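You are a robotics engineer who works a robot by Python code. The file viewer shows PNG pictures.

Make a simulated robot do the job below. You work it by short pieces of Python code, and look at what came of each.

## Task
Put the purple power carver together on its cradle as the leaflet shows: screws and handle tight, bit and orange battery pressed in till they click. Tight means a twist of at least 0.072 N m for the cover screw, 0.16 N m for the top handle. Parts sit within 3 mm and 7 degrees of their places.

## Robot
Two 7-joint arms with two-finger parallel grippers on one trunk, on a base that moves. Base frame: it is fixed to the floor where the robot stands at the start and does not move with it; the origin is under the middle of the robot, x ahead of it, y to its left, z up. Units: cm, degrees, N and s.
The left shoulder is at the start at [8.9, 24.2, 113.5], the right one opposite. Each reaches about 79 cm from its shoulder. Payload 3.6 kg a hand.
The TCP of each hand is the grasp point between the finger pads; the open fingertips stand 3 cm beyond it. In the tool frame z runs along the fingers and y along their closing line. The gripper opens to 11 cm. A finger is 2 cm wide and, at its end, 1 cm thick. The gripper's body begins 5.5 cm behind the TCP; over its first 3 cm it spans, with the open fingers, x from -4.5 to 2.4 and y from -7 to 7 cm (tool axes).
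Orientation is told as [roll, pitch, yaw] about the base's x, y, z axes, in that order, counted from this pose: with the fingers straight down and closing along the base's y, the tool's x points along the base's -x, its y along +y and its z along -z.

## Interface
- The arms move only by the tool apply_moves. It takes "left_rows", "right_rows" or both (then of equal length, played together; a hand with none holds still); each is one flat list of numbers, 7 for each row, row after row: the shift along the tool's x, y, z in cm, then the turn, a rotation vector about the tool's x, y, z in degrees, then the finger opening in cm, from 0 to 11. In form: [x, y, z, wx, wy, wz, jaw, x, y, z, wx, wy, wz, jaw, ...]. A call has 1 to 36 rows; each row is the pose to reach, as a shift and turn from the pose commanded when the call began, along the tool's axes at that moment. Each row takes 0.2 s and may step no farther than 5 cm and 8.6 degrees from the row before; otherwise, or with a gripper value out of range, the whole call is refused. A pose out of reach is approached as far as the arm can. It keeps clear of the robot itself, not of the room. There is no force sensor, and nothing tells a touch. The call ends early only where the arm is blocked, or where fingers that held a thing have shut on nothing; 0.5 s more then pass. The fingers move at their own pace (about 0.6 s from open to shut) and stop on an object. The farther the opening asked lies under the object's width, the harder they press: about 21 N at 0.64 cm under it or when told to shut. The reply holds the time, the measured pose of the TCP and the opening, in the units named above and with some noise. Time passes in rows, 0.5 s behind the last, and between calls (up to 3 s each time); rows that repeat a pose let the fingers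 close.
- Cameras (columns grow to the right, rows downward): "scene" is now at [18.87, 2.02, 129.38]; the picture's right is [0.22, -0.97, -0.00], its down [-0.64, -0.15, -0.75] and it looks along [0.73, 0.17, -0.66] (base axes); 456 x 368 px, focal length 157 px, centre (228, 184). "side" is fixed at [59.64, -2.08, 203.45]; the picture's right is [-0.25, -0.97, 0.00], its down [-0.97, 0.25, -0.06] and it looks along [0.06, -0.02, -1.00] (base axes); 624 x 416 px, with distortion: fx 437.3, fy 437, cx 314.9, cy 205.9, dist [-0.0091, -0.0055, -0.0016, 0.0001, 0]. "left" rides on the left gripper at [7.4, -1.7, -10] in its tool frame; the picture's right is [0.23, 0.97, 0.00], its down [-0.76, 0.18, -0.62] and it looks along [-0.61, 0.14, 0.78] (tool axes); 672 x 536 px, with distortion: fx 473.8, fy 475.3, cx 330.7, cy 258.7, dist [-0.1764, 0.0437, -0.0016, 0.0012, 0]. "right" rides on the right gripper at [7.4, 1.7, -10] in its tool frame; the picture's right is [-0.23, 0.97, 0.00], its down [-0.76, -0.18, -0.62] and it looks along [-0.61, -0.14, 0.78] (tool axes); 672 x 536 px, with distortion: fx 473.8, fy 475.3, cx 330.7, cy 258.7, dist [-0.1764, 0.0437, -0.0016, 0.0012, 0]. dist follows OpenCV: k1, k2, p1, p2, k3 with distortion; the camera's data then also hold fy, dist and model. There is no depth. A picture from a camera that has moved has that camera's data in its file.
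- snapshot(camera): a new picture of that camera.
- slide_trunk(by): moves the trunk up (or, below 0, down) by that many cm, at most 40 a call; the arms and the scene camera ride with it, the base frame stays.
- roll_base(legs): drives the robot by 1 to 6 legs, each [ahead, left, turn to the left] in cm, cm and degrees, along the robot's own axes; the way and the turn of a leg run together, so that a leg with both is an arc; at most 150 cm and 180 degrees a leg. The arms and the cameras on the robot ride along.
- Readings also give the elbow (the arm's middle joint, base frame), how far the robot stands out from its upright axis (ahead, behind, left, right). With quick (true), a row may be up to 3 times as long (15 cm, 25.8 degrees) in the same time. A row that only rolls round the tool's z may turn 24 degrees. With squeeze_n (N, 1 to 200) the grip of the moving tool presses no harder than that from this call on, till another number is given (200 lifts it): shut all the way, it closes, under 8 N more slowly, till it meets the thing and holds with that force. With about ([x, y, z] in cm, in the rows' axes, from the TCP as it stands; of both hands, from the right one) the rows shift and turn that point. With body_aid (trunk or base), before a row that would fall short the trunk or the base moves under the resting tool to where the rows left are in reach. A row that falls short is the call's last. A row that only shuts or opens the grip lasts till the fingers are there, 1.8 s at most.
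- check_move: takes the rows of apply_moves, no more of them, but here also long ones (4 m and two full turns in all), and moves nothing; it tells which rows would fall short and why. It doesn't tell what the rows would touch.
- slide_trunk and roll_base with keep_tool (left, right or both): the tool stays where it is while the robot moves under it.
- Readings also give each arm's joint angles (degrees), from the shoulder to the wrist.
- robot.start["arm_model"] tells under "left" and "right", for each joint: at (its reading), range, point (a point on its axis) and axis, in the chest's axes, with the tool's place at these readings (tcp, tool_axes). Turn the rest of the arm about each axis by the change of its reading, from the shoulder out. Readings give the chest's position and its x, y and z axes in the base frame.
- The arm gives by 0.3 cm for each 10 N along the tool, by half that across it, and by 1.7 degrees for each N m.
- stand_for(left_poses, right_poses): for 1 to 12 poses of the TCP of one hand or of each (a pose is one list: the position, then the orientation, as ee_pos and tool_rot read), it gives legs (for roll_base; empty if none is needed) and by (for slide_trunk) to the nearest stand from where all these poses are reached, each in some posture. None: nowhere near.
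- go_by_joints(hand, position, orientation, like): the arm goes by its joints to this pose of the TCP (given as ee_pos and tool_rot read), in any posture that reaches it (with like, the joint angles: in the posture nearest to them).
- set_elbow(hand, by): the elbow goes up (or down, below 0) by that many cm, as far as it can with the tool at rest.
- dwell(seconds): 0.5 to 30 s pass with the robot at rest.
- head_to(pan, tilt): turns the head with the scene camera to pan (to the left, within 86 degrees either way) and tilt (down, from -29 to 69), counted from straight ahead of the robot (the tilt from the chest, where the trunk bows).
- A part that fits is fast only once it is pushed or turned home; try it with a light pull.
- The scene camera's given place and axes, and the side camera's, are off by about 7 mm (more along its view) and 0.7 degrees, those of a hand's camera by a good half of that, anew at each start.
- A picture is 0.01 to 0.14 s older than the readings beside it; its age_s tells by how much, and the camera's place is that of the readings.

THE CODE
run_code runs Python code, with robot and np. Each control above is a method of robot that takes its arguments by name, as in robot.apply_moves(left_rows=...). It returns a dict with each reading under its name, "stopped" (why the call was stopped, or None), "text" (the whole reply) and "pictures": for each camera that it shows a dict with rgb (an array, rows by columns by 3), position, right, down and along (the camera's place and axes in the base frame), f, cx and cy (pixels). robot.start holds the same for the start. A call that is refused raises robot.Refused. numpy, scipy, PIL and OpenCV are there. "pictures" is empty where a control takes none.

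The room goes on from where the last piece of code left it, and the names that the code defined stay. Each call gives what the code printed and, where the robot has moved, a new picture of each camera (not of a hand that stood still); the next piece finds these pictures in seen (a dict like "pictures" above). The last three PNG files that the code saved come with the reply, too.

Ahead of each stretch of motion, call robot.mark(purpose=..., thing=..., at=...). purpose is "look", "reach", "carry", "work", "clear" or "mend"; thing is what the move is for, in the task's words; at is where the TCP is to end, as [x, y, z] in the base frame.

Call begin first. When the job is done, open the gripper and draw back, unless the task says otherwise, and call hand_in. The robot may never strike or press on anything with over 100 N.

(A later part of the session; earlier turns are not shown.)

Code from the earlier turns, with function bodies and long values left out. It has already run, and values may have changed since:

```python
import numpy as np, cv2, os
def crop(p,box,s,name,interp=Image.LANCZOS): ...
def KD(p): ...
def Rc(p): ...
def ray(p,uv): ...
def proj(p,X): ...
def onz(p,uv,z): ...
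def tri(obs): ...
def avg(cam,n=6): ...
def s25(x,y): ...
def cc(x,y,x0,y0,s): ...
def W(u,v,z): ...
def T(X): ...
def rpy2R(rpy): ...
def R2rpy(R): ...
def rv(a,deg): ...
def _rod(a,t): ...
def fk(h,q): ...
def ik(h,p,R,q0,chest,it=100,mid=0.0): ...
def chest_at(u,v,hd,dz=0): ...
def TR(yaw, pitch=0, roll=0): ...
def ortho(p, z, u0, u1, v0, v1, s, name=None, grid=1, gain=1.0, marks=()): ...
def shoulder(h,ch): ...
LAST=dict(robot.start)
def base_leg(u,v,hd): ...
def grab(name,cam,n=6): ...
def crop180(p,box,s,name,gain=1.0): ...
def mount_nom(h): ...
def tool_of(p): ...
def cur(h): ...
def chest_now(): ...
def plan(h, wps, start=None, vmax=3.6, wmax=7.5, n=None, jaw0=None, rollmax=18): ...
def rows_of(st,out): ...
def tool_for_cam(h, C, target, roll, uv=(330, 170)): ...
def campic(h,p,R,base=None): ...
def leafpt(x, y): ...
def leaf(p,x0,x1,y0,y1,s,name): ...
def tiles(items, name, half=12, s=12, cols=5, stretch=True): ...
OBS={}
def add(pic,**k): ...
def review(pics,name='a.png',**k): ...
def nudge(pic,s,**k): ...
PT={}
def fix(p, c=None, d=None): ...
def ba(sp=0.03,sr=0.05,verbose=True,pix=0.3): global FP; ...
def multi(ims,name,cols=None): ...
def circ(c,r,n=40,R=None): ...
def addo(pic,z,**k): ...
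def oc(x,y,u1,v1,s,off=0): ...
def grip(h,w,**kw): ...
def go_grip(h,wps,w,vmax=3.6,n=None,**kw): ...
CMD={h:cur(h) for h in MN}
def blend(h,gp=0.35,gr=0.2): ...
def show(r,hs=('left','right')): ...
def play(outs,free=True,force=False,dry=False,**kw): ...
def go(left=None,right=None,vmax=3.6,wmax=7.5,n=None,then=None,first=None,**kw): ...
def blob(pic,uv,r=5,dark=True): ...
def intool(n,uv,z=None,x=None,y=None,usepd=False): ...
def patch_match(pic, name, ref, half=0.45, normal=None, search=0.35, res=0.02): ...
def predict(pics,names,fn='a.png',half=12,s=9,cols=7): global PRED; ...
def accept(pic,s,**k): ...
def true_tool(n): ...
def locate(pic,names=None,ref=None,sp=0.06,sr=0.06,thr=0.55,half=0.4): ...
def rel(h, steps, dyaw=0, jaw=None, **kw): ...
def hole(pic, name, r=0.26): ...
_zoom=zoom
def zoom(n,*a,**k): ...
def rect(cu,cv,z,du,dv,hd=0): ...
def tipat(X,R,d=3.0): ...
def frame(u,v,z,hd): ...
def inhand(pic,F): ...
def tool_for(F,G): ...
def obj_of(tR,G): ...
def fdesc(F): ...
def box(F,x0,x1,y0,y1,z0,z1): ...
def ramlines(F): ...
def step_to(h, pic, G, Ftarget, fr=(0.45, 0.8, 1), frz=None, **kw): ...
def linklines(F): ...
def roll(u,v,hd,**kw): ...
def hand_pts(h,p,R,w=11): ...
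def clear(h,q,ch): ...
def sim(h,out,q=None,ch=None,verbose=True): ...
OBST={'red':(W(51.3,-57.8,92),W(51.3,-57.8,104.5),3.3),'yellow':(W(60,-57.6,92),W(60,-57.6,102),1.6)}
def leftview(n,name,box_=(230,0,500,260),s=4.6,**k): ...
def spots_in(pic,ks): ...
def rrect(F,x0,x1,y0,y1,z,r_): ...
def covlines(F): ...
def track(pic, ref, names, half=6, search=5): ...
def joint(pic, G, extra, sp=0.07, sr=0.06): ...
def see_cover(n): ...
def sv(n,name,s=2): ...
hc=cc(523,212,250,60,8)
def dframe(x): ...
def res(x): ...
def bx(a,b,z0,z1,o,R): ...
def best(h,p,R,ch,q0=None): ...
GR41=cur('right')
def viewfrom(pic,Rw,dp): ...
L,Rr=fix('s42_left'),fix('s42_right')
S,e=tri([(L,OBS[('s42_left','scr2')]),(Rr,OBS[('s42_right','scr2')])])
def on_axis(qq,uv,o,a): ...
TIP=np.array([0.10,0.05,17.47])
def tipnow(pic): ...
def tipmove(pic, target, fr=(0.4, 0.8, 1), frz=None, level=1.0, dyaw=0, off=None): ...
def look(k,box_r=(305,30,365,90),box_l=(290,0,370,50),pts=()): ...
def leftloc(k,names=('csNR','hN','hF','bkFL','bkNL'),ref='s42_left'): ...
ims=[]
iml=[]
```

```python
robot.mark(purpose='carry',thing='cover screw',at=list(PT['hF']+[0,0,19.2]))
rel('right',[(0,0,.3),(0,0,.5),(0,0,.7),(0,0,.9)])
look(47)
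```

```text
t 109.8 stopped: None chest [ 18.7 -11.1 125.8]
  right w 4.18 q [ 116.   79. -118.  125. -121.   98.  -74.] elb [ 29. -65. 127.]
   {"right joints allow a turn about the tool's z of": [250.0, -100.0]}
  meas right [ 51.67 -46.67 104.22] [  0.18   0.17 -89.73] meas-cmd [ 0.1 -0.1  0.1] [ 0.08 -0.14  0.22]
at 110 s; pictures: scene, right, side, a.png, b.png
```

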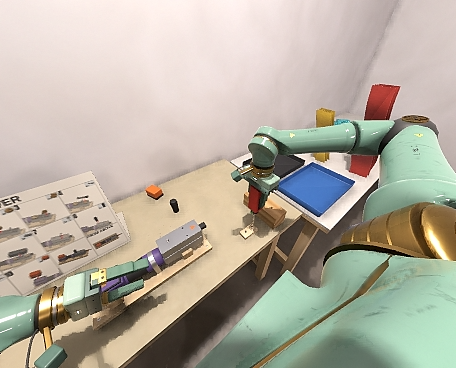

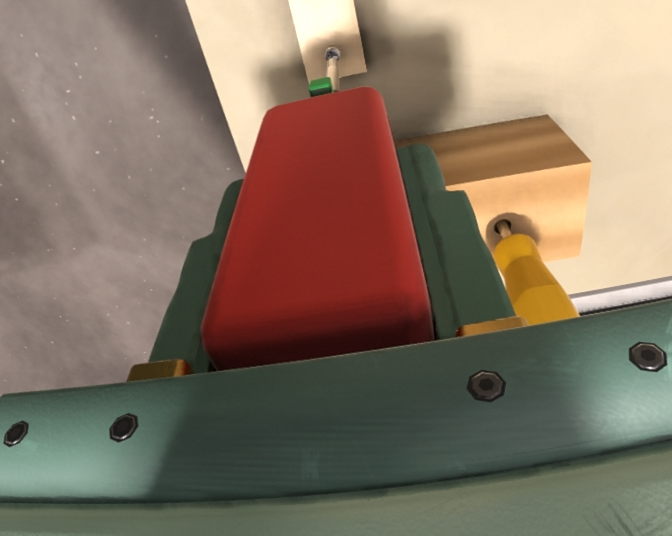

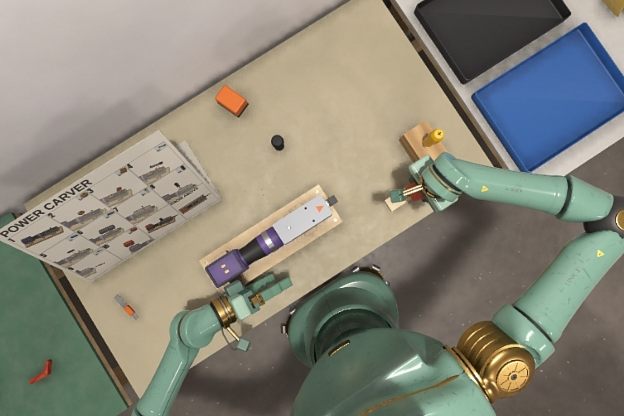

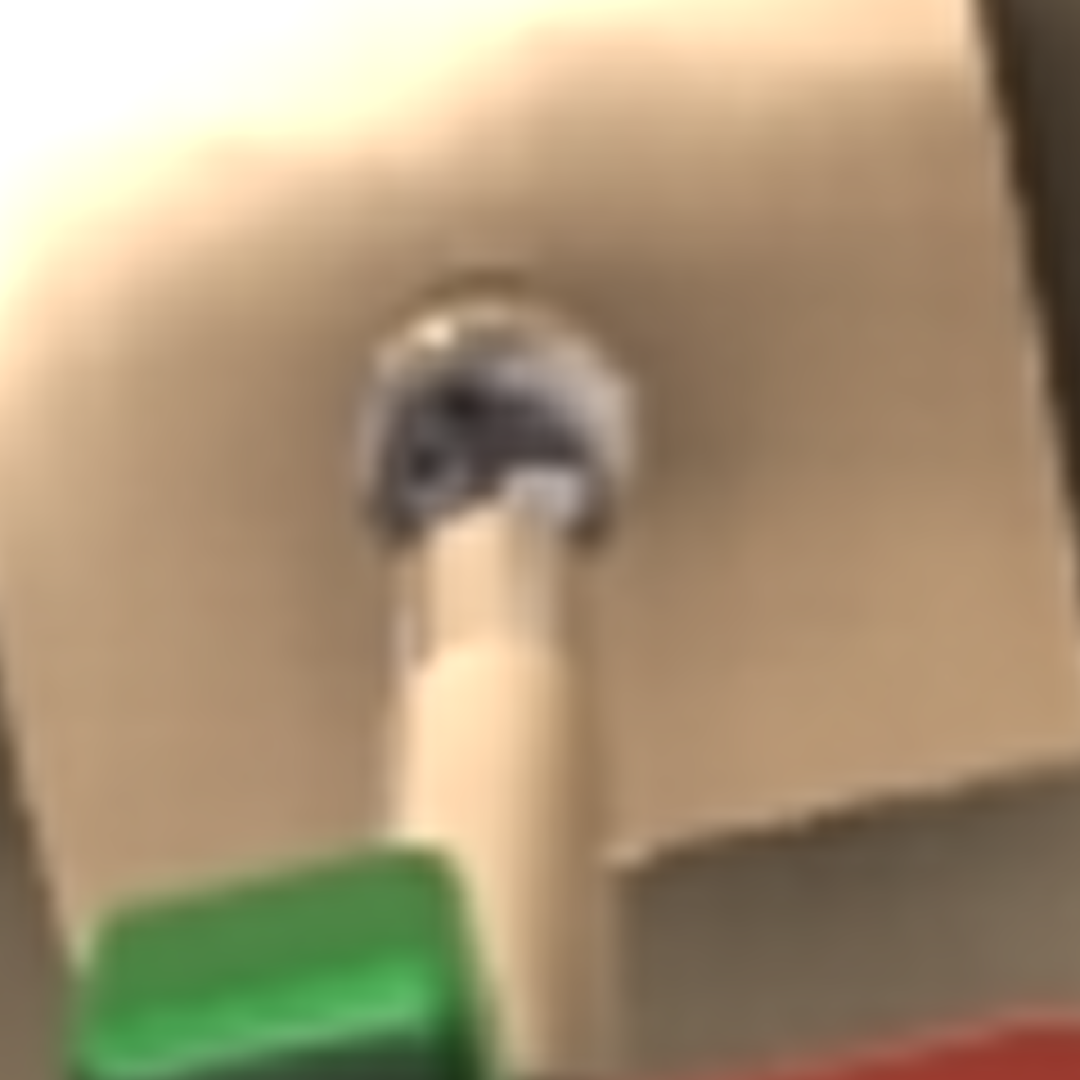

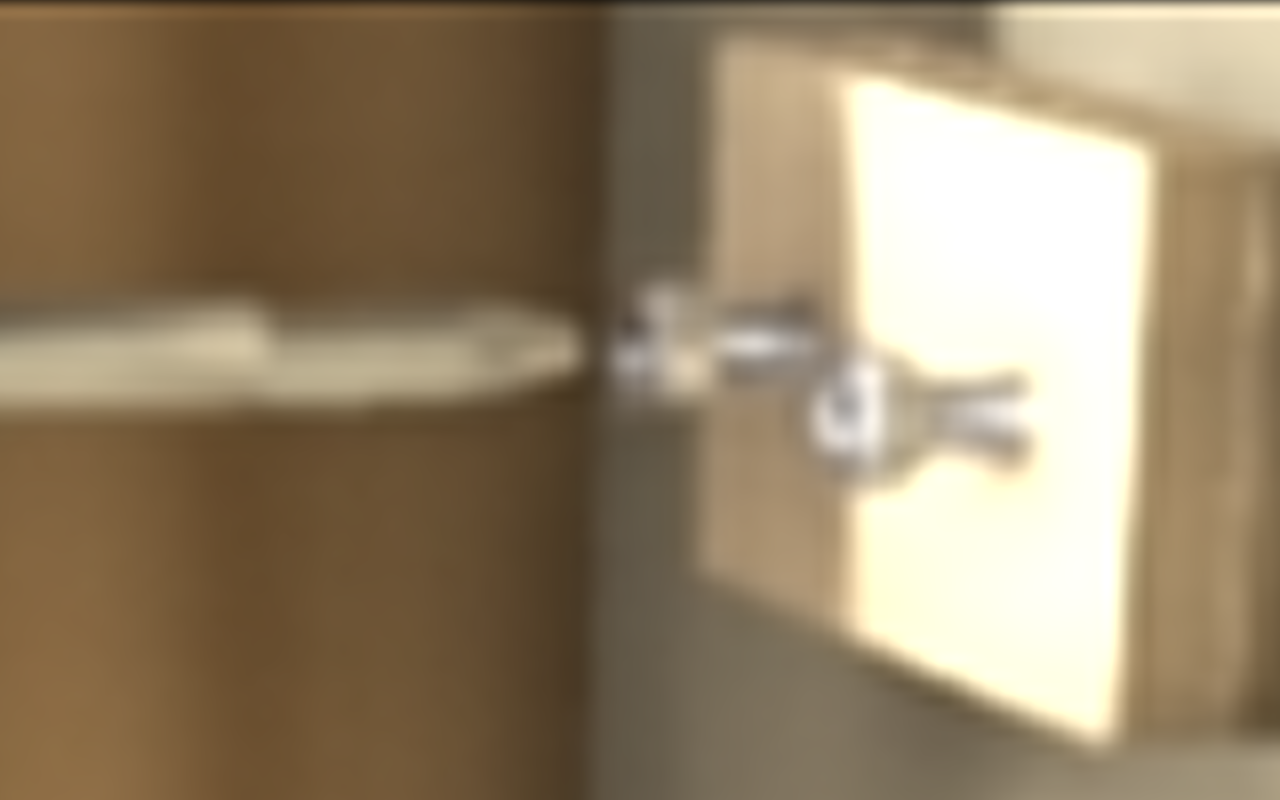

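```python
X,e=tri([(fix('s42_left'),cc(200,66,240,0,8)),(fix('s39_right'),hc)]); print('hole',T(X),e)
t,R=GR41; print('axis at grasp',T(t+R@[.06,.06,10.9]),T(t+R@TIP))
zoom('s42_left',(240,0,340,135),8,'a.png',pts=[W(51.42,-57.31,90.9)])
multi([zoom(n,(320,48,346,74),18,None,gain=1.2) for n in('s42_right','s43_right','s44_right','s45_right','s46_right','s47_right')],'b.png',3)
zoom('s42_right',(460,90,600,250),7,'c.png')
```

```text
hole [ 51.246 -57.565  90.703] [array([0.4, 0.6]), array([-0.9,  1. ])]
axis at grasp [ 51.304 -57.27   90.938] [ 51.088 -57.131  84.373]
at 110 s; pictures: a.png, b.png, c.png
```

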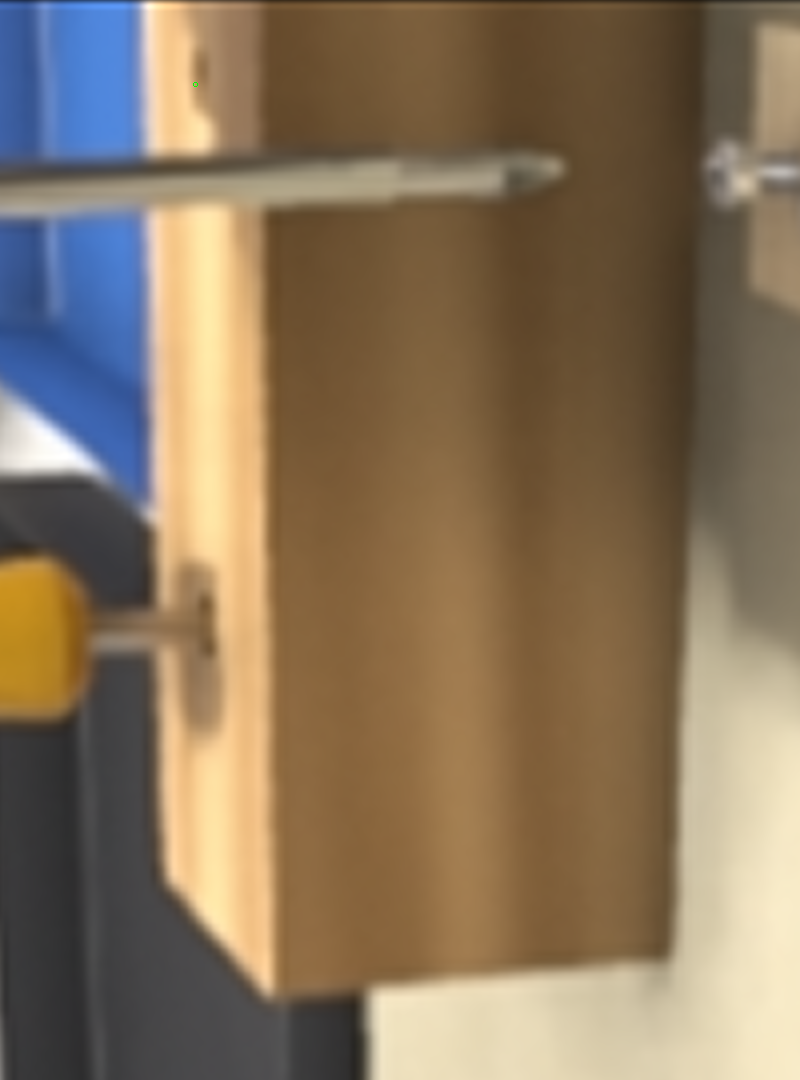

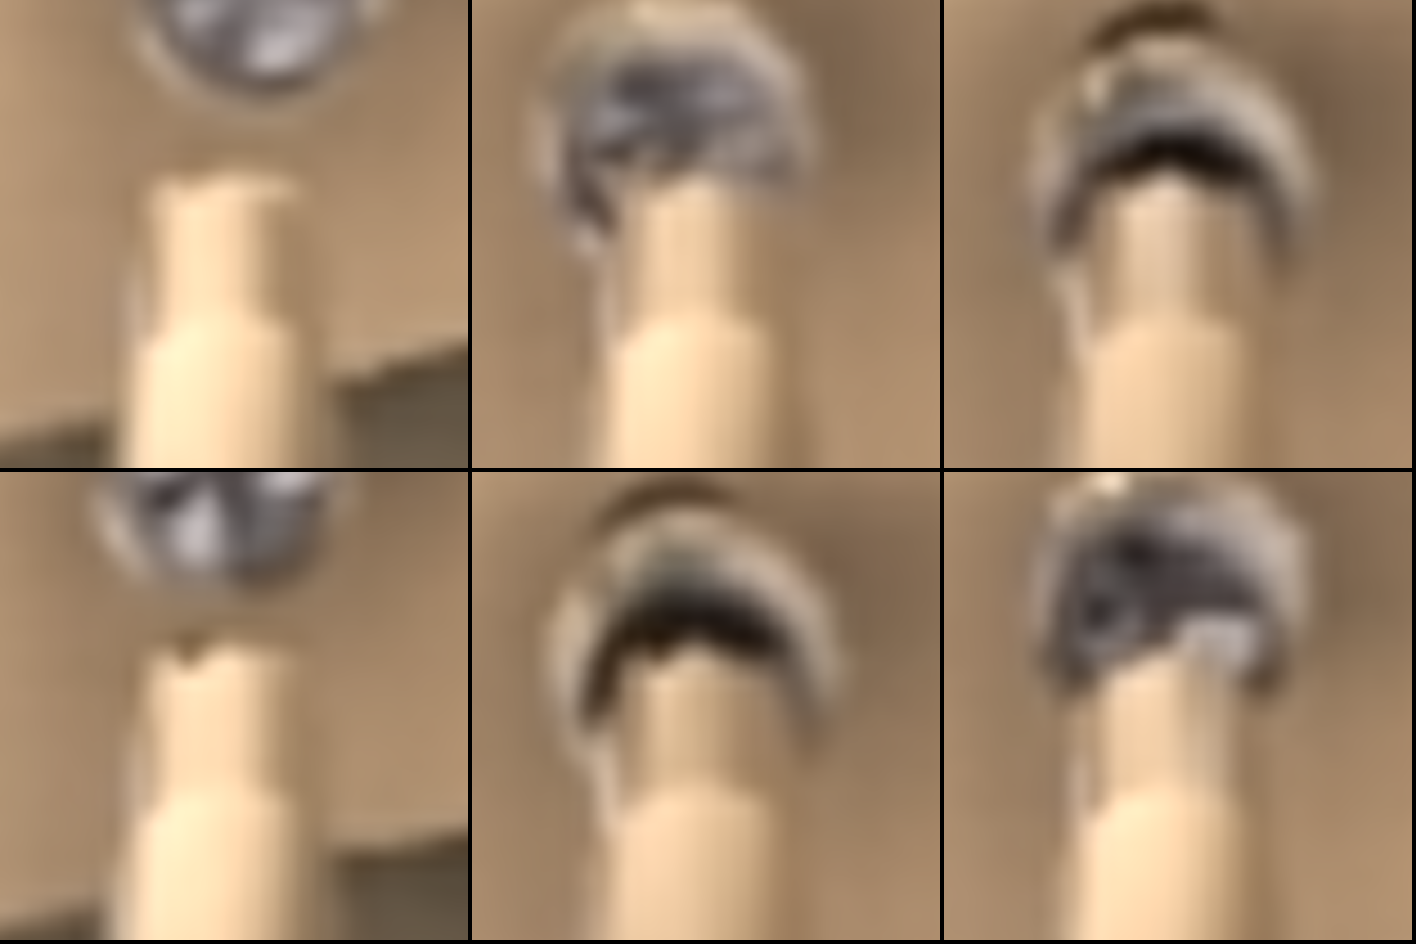

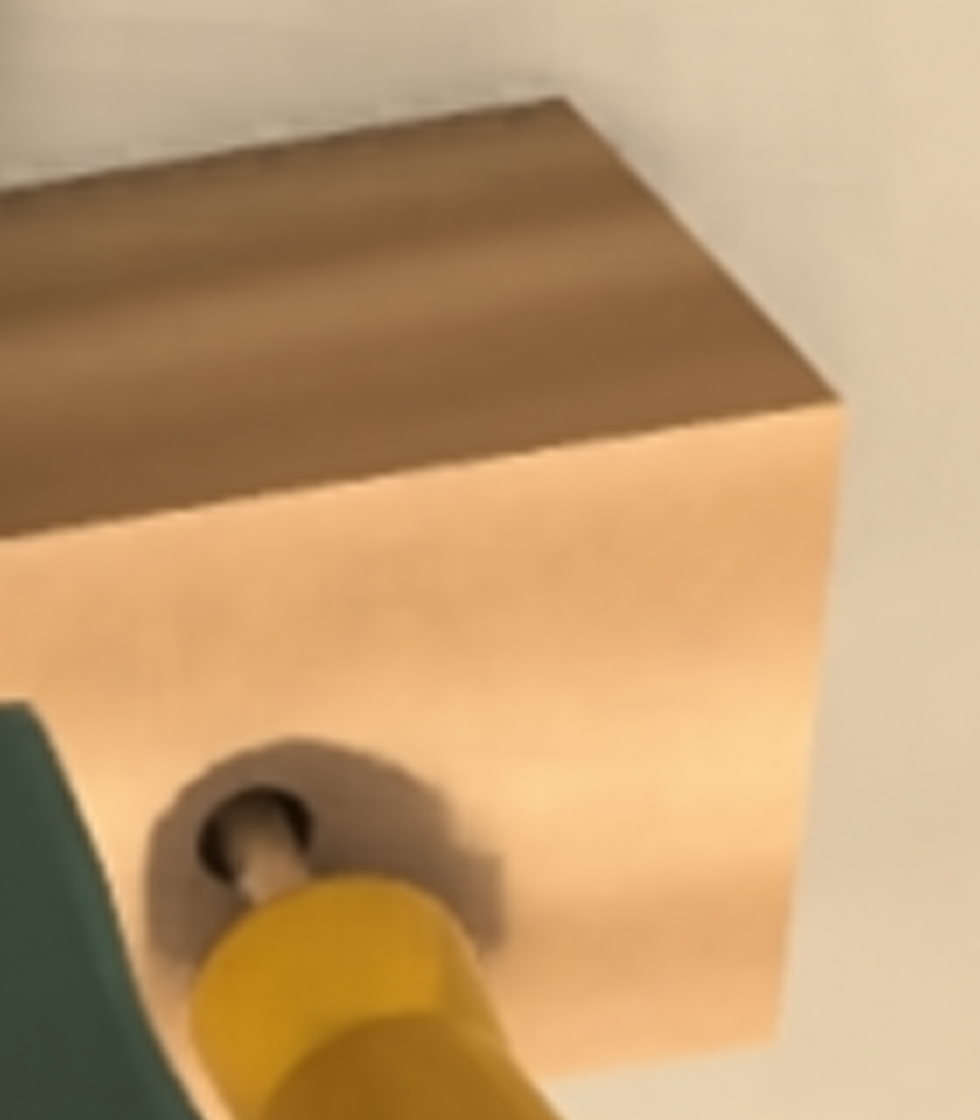

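```python
for nm,a,b in [('stFL',cc(273,1000,240,0,8),cc(843,402,460,90,7)),('stFR',cc(165,880,240,0,8),cc(777,1040,460,90,7)),('stFLb',cc(671,956,240,0,8),cc(564,96,460,90,7))]:
    X,e=tri([(L,a),(Rr,b)]); PT[nm]=X; OBS[('s42_right',nm)]=b; OBS[('s42_left',nm)]=a; print(nm,T(X),e)
zst=(PT['stFL'][2]+PT['stFR'][2])/2
PT['yh']=onz(Rr,cc(256,838,460,90,7),zst); OBS[('s42_right','yh')]=cc(256,838,460,90,7); print('yh',T(PT['yh']))
add('s39_right',yh=cc(883,111,0,0,2),stFR=cc(1056,154,0,0,2)); locate('s39_right')
print(T(onz(fix('s39_right'),hc,zst)),T(tri([(L,cc(200,66,240,0,8)),(fix('s39_right'),hc)])[0]))
print([T(onz(fix('s39_right'),OBS[('s39_right',k)],zst)) for k in('stNL','stNR')])
```

```text
stFL [ 65.151 -53.784  90.878] [array([ 0., -0.]), array([ 0., -0.])]
stFR [ 65.146 -60.749  90.922] [array([-0.,  0.]), array([-0.1,  0. ])]
stFLb [ 65.085 -53.741  83.978] [array([-0.1,  0.3]), array([-0.6,  0.2])]
yh [ 59.897 -57.293  90.9  ]
  located s39_right [ 57.116 -45.845 108.652] [ -7.3  -26.83 -95.84] res {'yh': 0.2, 'stFR': 0.2}
[ 51.382 -57.293  90.9  ] [ 51.229 -57.518  90.725]
[array([ 46.176, -53.733,  90.9  ]), array([ 46.094, -60.669,  90.9  ])]
at 110 s; pictures: none, as the robot has not moved
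```

```python
PT['rh']=W(51.35,-57.29,90.9)
Rk=CMD['right'][1]
def tcp_for(tip,R=None): return np.array(tip)-(CMD['right'][1] if R is None else R)@TIP
robot.mark(purpose='carry',thing='screwdriver',at=list(tcp_for(W(51.35,-57.29,84.4))))
way=[(tcp_for(W(51.55,-47.0,88.8)),Rk,0),(tcp_for(W(51.5,-51,92.6)),Rk,0),(tcp_for(W(51.38,-56,92.6)),Rk,0),(tcp_for(W(51.35,-57.29,91.5)),Rk,0)]
go(right=way,vmax=2.2,free=False)
look(48,box_l=(225,0,305,50),pts=[PT['rh']])
```

```text
t 112.1 stopped: None chest [ 18.7 -11.1 125.8]
  right w 4.18 q [ 123.   91. -112.  114. -127.  116. -106.] elb [ 24. -66. 125.]
   {"right joints allow a turn about the tool's z of": [270.0, -60.0]}
  meas right [ 51.26 -57.49 109.1 ] [  0.28   0.2  -89.69] meas-cmd [-0.03 -0.07  0.13] [ 0.12 -0.25  0.25]
at 112 s; pictures: scene, right, side, a.png, b.png
```

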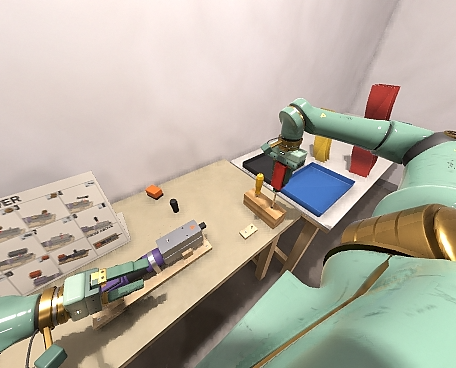

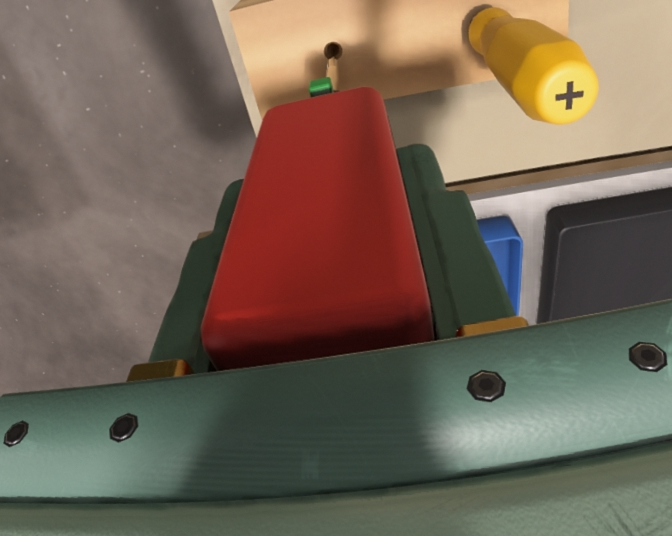

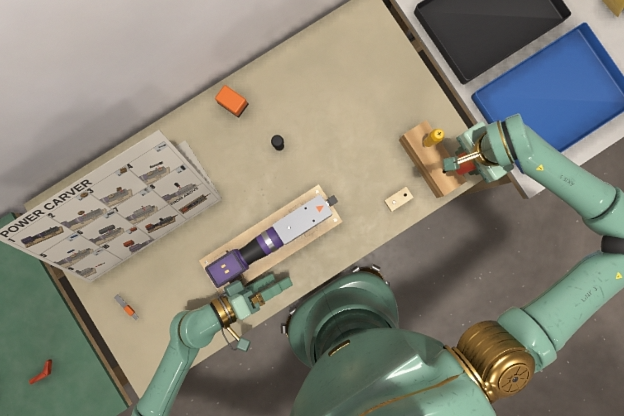

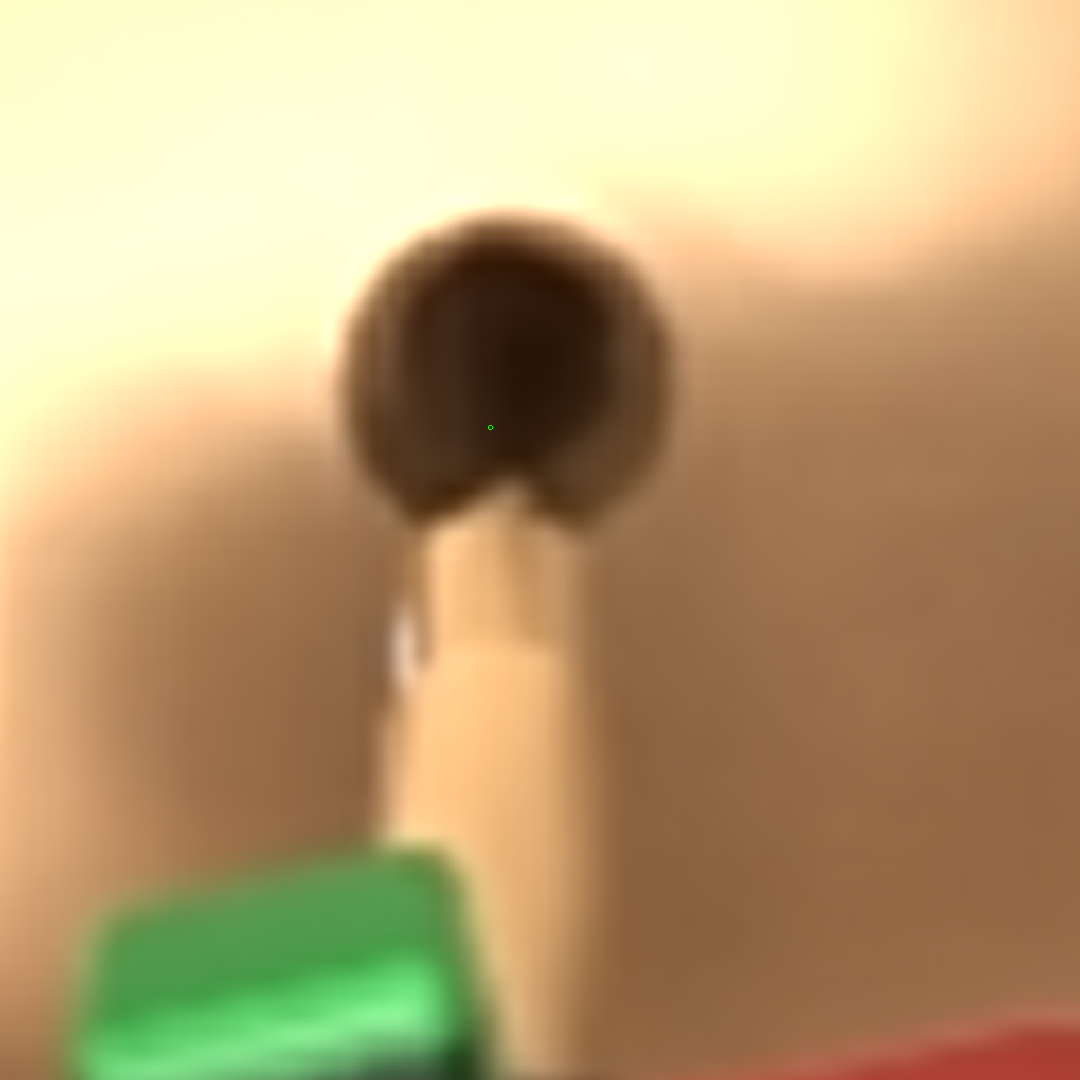

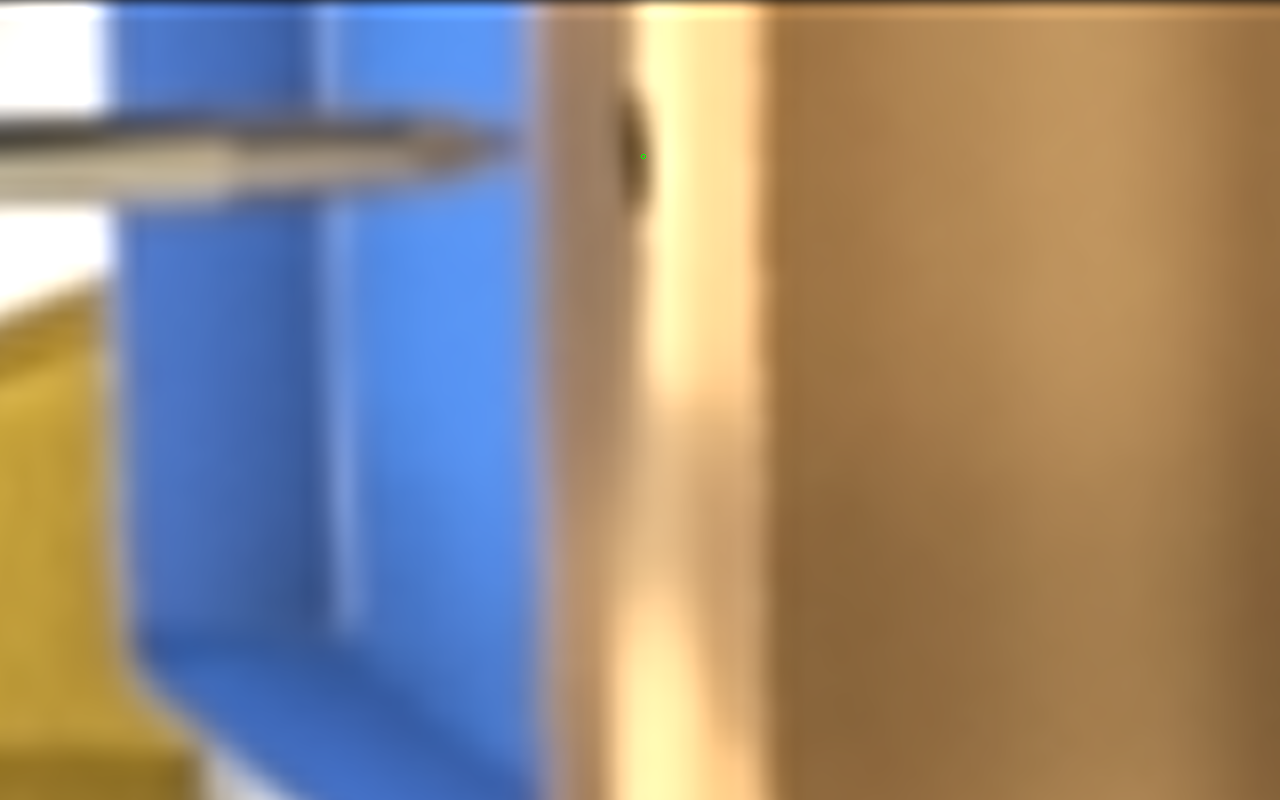

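```python
add('s48_right',rh=cc(507,385,305,30,18)); locate('s48_right'); print(T(tipnow('s48_right')))
tipmove('s48_right',W(51.35,-57.29,84.40),fr=(.8,1,1,1,1,1,1),frz=(.06,.2,.42,.66,.86,.96,1),level=0)
robot.mark(purpose='clear',thing='screwdriver',at=list(W(51.3,-57.4,110.7)))
rel('right',[(0,0,0)],jaw=6.6)
grab('s49_right','right'); sv('s49_right','a.png',1)
```

```text
located s48_right [ 51.193 -57.578 109.135] [  0.25   0.16 -89.69] res {'rh': 0.1}
[ 51.32  -57.429  91.666]
  tip step [ 0.03   0.139 -7.266] level [-0.  0.  0.]
t 113.8 stopped: None chest [ 18.7 -11.1 125.8]
  right w 4.18 q [ 114.   90. -118.  113. -123.   98.  -97.] elb [ 24. -66. 125.]
   {"right joints allow a turn about the tool's z of": [260.0, -70.0]}
  meas right [ 51.42 -57.4  101.85] [  0.13   0.27 -89.73] meas-cmd [ 0.1  -0.12  0.15] [ 0.18 -0.1   0.21]
t 114.4 stopped: None chest [ 18.7 -11.1 125.8]
  right w 6.56 q [ 114.   90. -118.  113. -123.   98.  -96.] elb [ 24. -66. 125.]
   {"right joints allow a turn about the tool's z of": [260.0, -70.0]}
  meas right [ 51.39 -57.35 101.82] [  0.11   0.29 -89.72] meas-cmd [ 0.07 -0.08  0.12] [ 0.21 -0.07  0.22]
at 114 s; pictures: scene, right, side, a.png
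```

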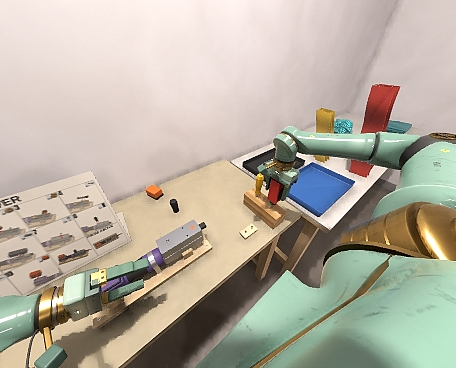

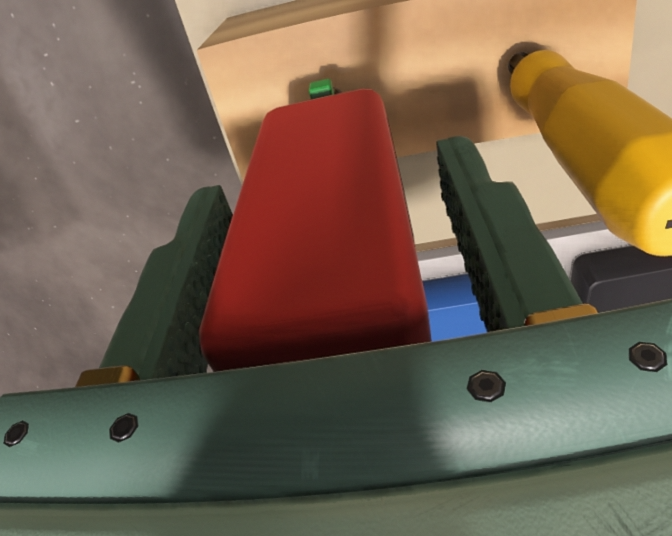

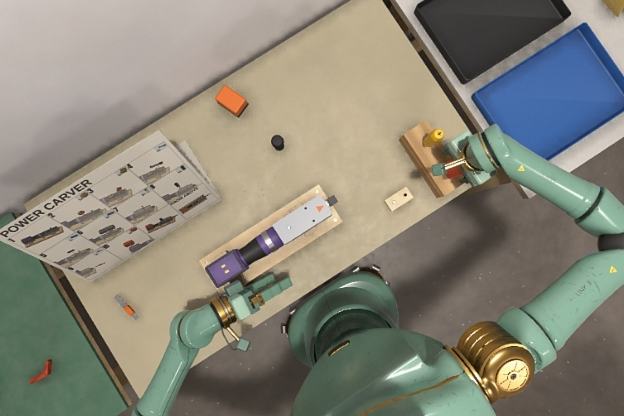

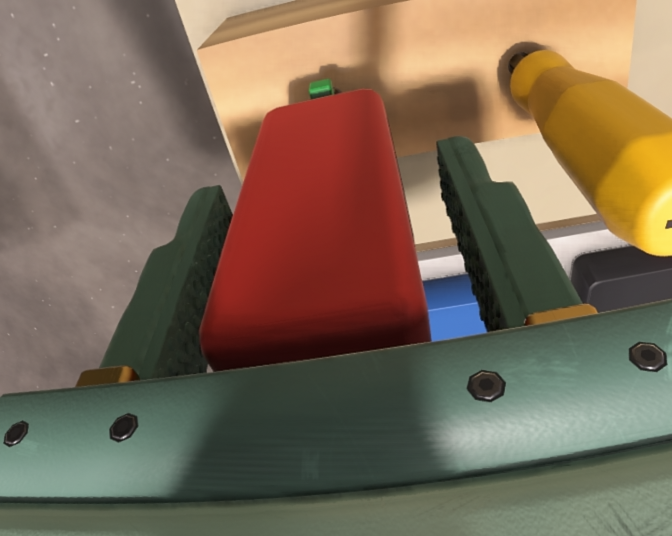

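```python
print({k:(T(a),T(b),r_) for k,(a,b,r_) in OBST.items()})
OBST['red']=(W(51.35,-57.3,91),W(51.35,-57.3,105.5),3.0); OBST['yellow']=(W(59.9,-57.3,91),W(59.9,-57.3,103),1.8)
p0=CMD['right'][0]
for tilt in (0,10,15):
    Rs=TR(-90,tilt); hp=S+[0,0,-0.22]; pg=hp-Rs[:,2]*2.35
    way=[(p0+W(0,2.5,1.0),TR(-90,1),6.6),(W(51.5,-47.5,102.5),TR(-90,tilt*.6),6.0),(pg+[0,0,7],Rs,3.4),(pg+[0,0,2.0],Rs,2.6)]
    print(tilt,T(pg-Rs[:,2]*19)); go(right=way,vmax=2.8,dry=True)
    sim('right',plan('right',way+[(pg,Rs,2.6)],start=CMD['right'])[1])
```

```text
{'red': (array([ 51.3, -57.8,  92. ]), array([ 51.3, -57.8, 104.5]), 3.3), 'yellow': (array([ 60. , -57.6,  92. ]), array([ 60. , -57.6, 102. ]), 1.6)}
0 [ 51.582 -46.476 107.596]
10 rows; every row is in reach
  sim right [  95.   71. -122.  117. -126.   72.  -60.] err 0.0 elbow [ 33. -64. 124.] min elbow z 124 clear {'red': 1.6, 'yellow': 7.4}
  sim right [  92.   69. -123.  115. -127.   69.  -58.] err 0.0 elbow [ 34. -63. 123.] min elbow z 123 clear {'red': 0.7, 'yellow': 6.6}
10 [ 51.582 -42.769 107.272]
10 rows; every row is in reach
  sim right [  94.   66. -122.  119. -137.   83.  -53.] err 0.0 elbow [ 36. -63. 124.] min elbow z 124 clear {'red': 3.6, 'yellow': 9.9}
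  sim right [  91.   64. -123.  117. -138.   80.  -51.] err 0.0 elbow [ 37. -62. 123.] min elbow z 123 clear {'red': 2.7, 'yellow': 9.2}
15 [ 51.582 -40.95  106.869]
10 rows; every row is in reach
  sim right [  94.   62. -123.  119. -142.   89.  -51.] err 0.0 elbow [ 38. -62. 124.] min elbow z 124 clear {'red': 4.3, 'yellow': 10.9}
  sim right [  91.   61. -123.  117. -143.   86.  -49.] err 0.0 elbow [ 38. -61. 123.] min elbow z 123 clear {'red': 3.4, 'yellow': 10.1}
at 114 s; pictures: scene, side
```

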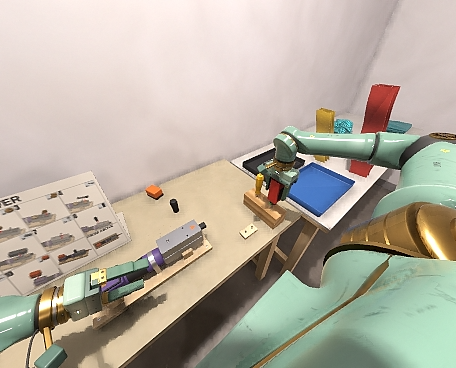

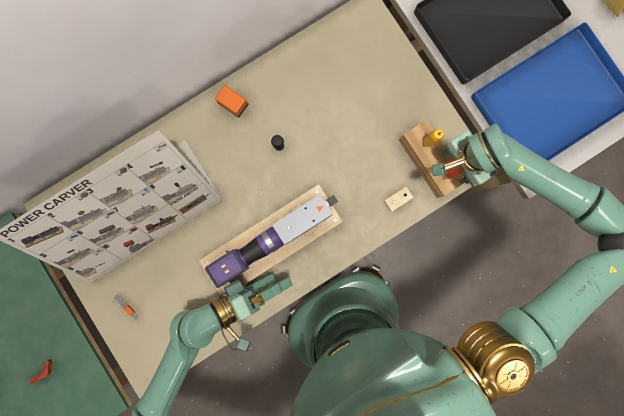

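```python
Rs=TR(-90,10); hp=S+[0,0,-0.22]; pg=hp-Rs[:,2]*2.42
robot.mark(purpose='reach',thing='cover screw',at=list(pg))
way=[(p0+W(0,2.5,1.0),TR(-90,1),6.6),(W(51.5,-47.5,102.5),TR(-90,6),6.0),(pg+[0,0,7.5],Rs,3.4),(pg+[0,0,3.0],Rs,2.6)]
go(right=way,vmax=2.8)
grab('s50_right','right'); zoom('s50_right',(230,0,430,200),5.5,'a.png',pts=[PT['scr1'],PT['scr2'],PT['bkNR'],PT['bkFR']])
print(clear('right',np.array(LAST['right_joint angles']),chest_now()))
```

```text
t 116.8 stopped: None chest [ 18.8 -10.9 125.9]
  right w 2.71 q [  97.   67. -123.  120. -136.   84.  -55.] elb [ 35. -62. 124.]
   {"right joints allow a turn about the tool's z of": [240.0, -120.0]}
  meas right [ 51.44 -46.17  91.73] [  0.07  -9.69 -90.03] meas-cmd [-0.14 -0.12  0.1 ] [ 0.31 -0.07 -0.02]
{'red': np.float64(4.353837667425049), 'yellow': np.float64(10.43251613957116)}
at 117 s; pictures: scene, right, side, a.png
```

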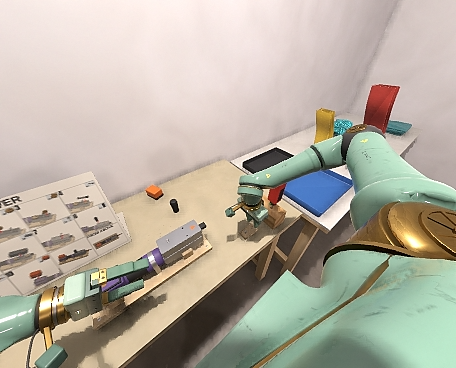

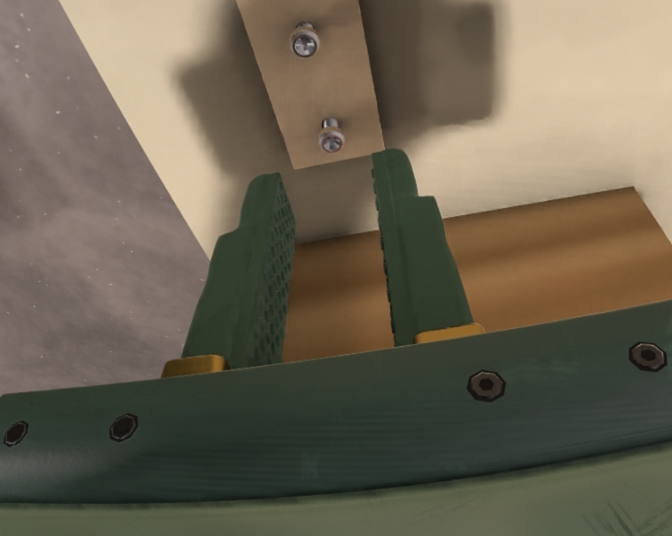

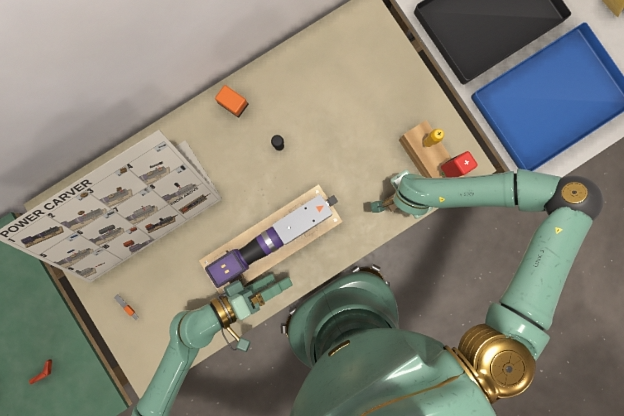

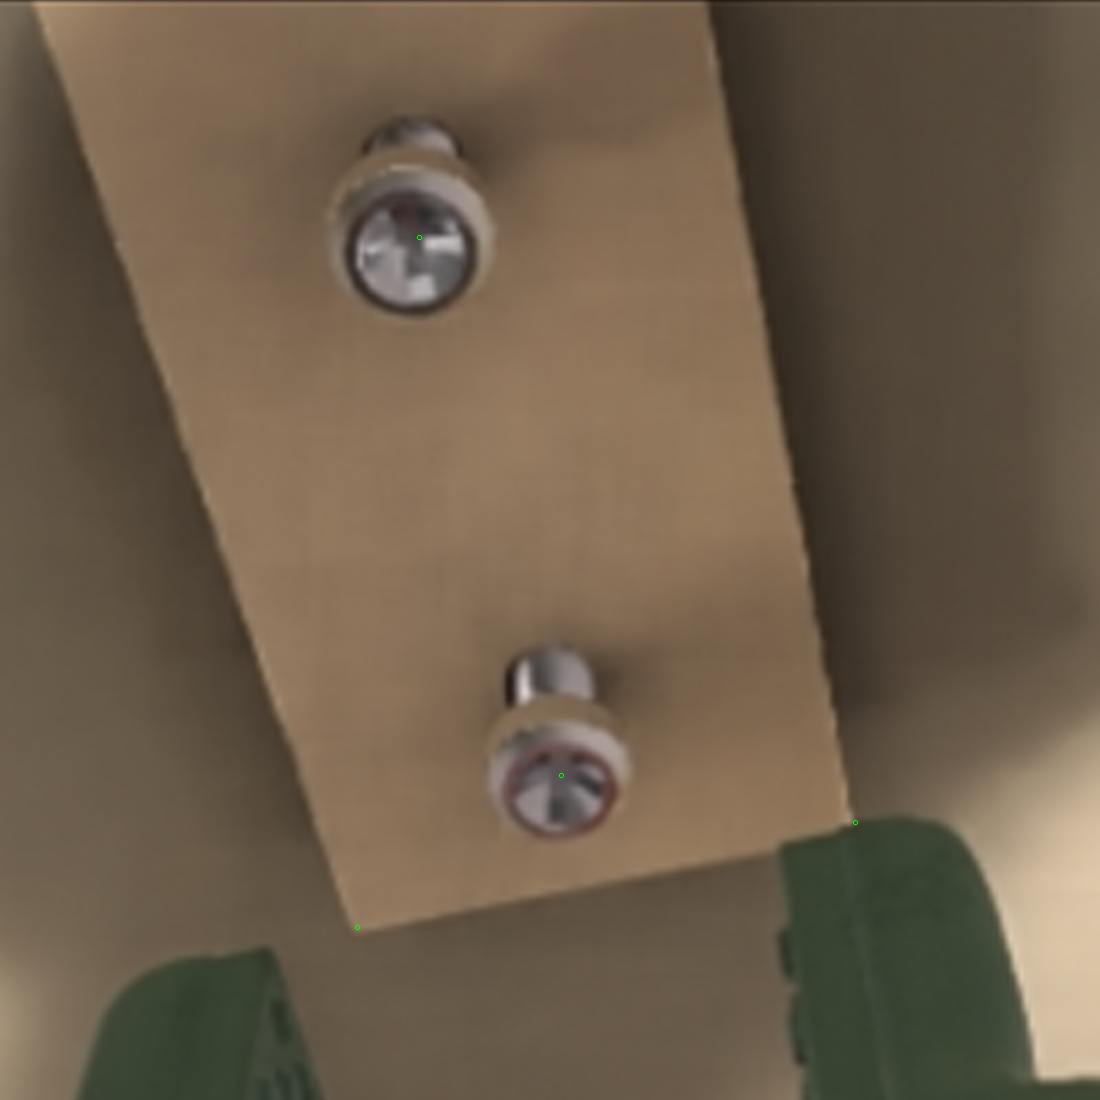

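```python
add('s50_right',scr1=cc(412,252,230,0,5.5),scr2=cc(561,791,230,0,5.5),bkNR=cc(356,934,230,0,5.5))
t,R=locate('s50_right')
HEAD=np.array([0,0,2.40])
d=hp-(t+R@HEAD); print(T(d))
p,Rk=CMD['right']
play({'right':[(p+d*[.8,.8,.25],Rk,2.4),(p+d*[1,1,.6],Rk,2.0),(p+d*[1,1,.88],Rk,1.8),(p+d,Rk,1.8),(p+d,Rk,0)]},free=False,squeeze_n=10)
grab('s51_right','right'); zoom('s51_right',(250,130,410,290),7,'a.png',gain=1.6,pts=[PT['scr2']])
```

```text
located s50_right [ 51.475 -46.117  91.689] [  0.07  -9.68 -90.05] res {'scr1': 0.6, 'scr2': 0.8, 'bkNR': 0.7}
[ 0.105  0.045 -3.077]
t 119.0 stopped: None chest [ 18.7 -10.9 125.6]
  right w 0.82 q [  94.   64. -126.  117. -137.   79.  -50.] elb [ 37. -62. 124.]
   {"right joints allow a turn about the tool's z of": [240.0, -130.0]}
  meas right [ 51.72 -46.06  88.58] [  0.18 -10.23 -90.09] meas-cmd [ 0.08 -0.   -0.01] [-0.29 -0.17 -0.05]
at 119 s; pictures: scene, right, side, a.png
```

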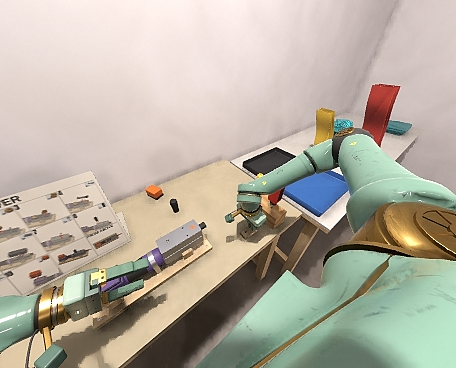

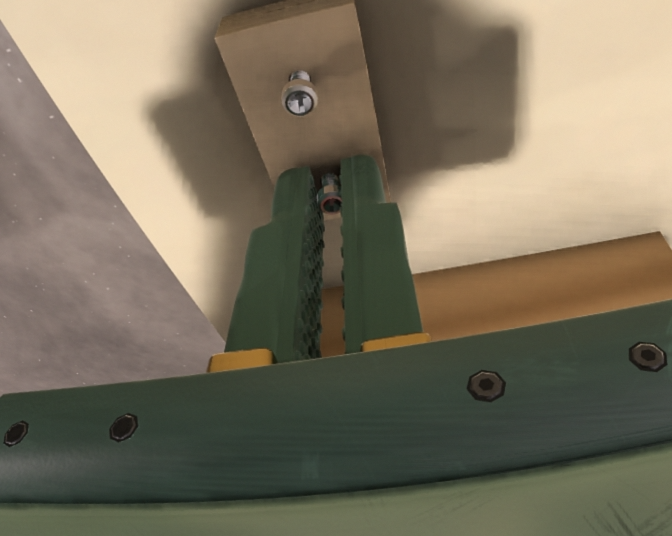

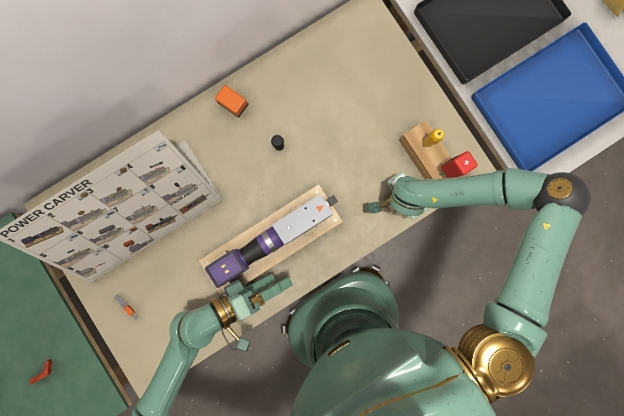

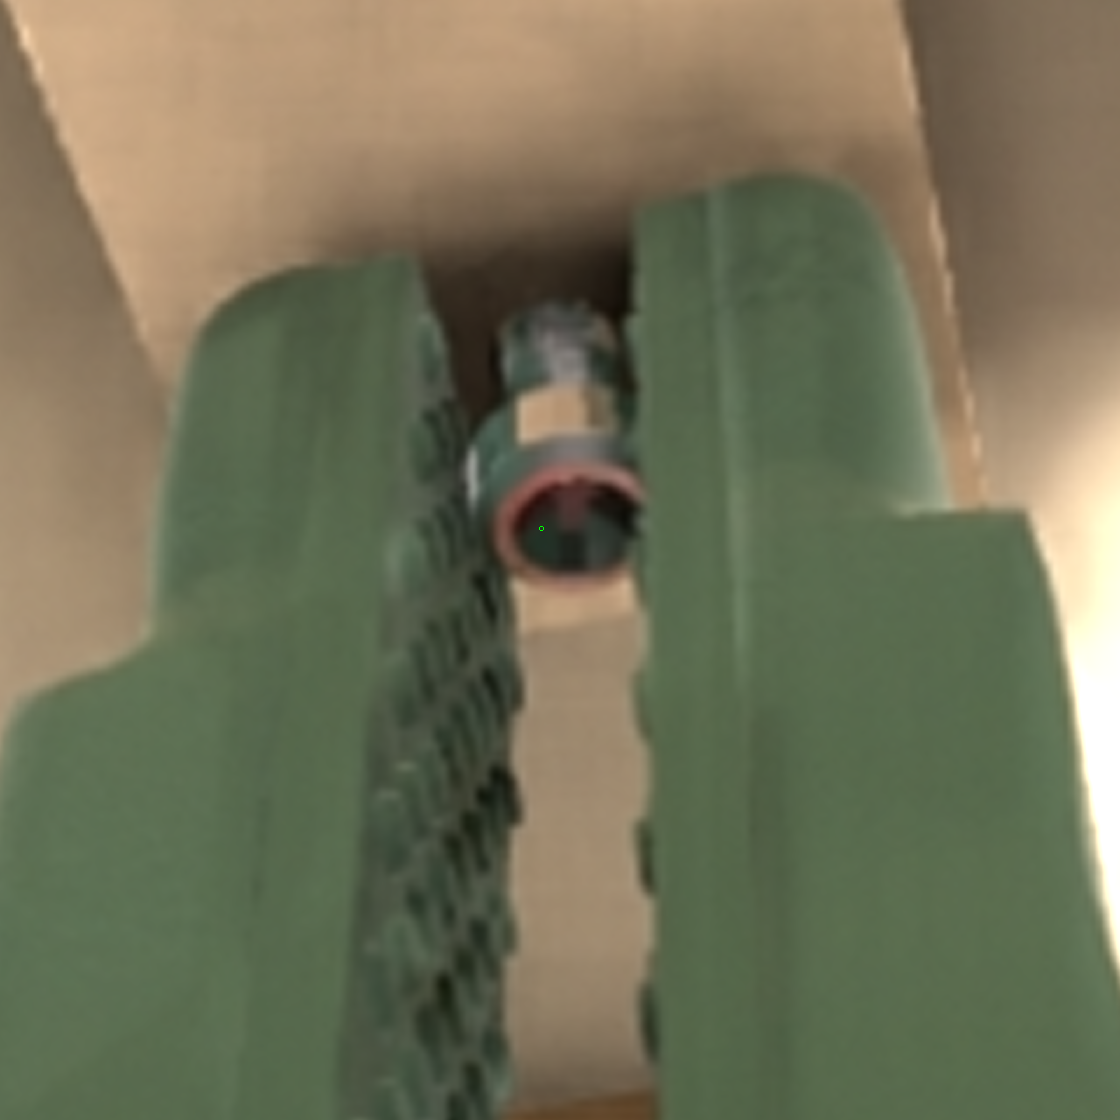

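```python
p,Rk=CMD['right']; GS=cur('right')
offs=p-S; offs[2]=0
ph=PT['hF']+offs+[0,0,5.1]
robot.mark(purpose='carry',thing='cover screw',at=list(ph-[0,0,1.7]))
pre=[(p+[0,0,z],Rk,0) for z in(.3,.9,1.8)]
out=pre+plan('right',[(p+W(0.5,1.5,6.5),Rk,0),(W(57,-34,100.5),Rk,0),(ph+W(-.8,-2,0.9),Rk,0),(ph,Rk,0)],start=pre[-1][:2],vmax=2.4)[1][1:]
print([T(o[0]).round(1).tolist() for o in out])
play({'right':out},free=False)
def look2(k,pts=(),lines=(),bl=(300,195,380,265)):
    grab('s%d_right'%k,'right'); grab('s%d_left'%k,'left')
    zoom('s%d_right'%k,(270,105,400,235),8,'a.png',gain=1.6,pts=pts,lines=lines); zoom('s%d_left'%k,bl,14,'b.png',gain=1.2,pts=pts,lines=lines)
look2(52,pts=[PT['hF'],PT['hN']])
```

```text
[[51.6, -46.1, 88.9], [51.6, -46.1, 89.5], [51.6, -46.1, 90.4], [51.9, -45.3, 93.5], [52.2, -44.4, 95.3], [52.7, -43.1, 96.7], [53.5, -41.3, 98.0], [54.5, -39.2, 99.1], [55.6, -36.9, 99.9], [56.6, -34.8, 100.4], [57.6, -32.7, 100.6], [58.6, -30.6, 100.7], [59.6, -28.4, 100.7], [60.6, -26.3, 100.8], [61.6, -24.2, 100.8], [62.3, -22.3, 100.3], [62.6, -21.7, 99.9]]
t 122.9 stopped: None chest [ 18.7 -10.9 125.6]
  right w 0.82 q [ 100.   21. -109.   94. -120.   99.  -48.] elb [ 51. -44. 127.]
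   {"right joints allow a turn about the tool's z of": [240.0, -130.0]}
  meas right [ 62.42 -21.63  99.89] [  0.19 -10.19 -89.69] meas-cmd [-0.16  0.03 -0.03] [-0.25 -0.18  0.35]
at 123 s; pictures: scene, right, side, a.png, b.png
```

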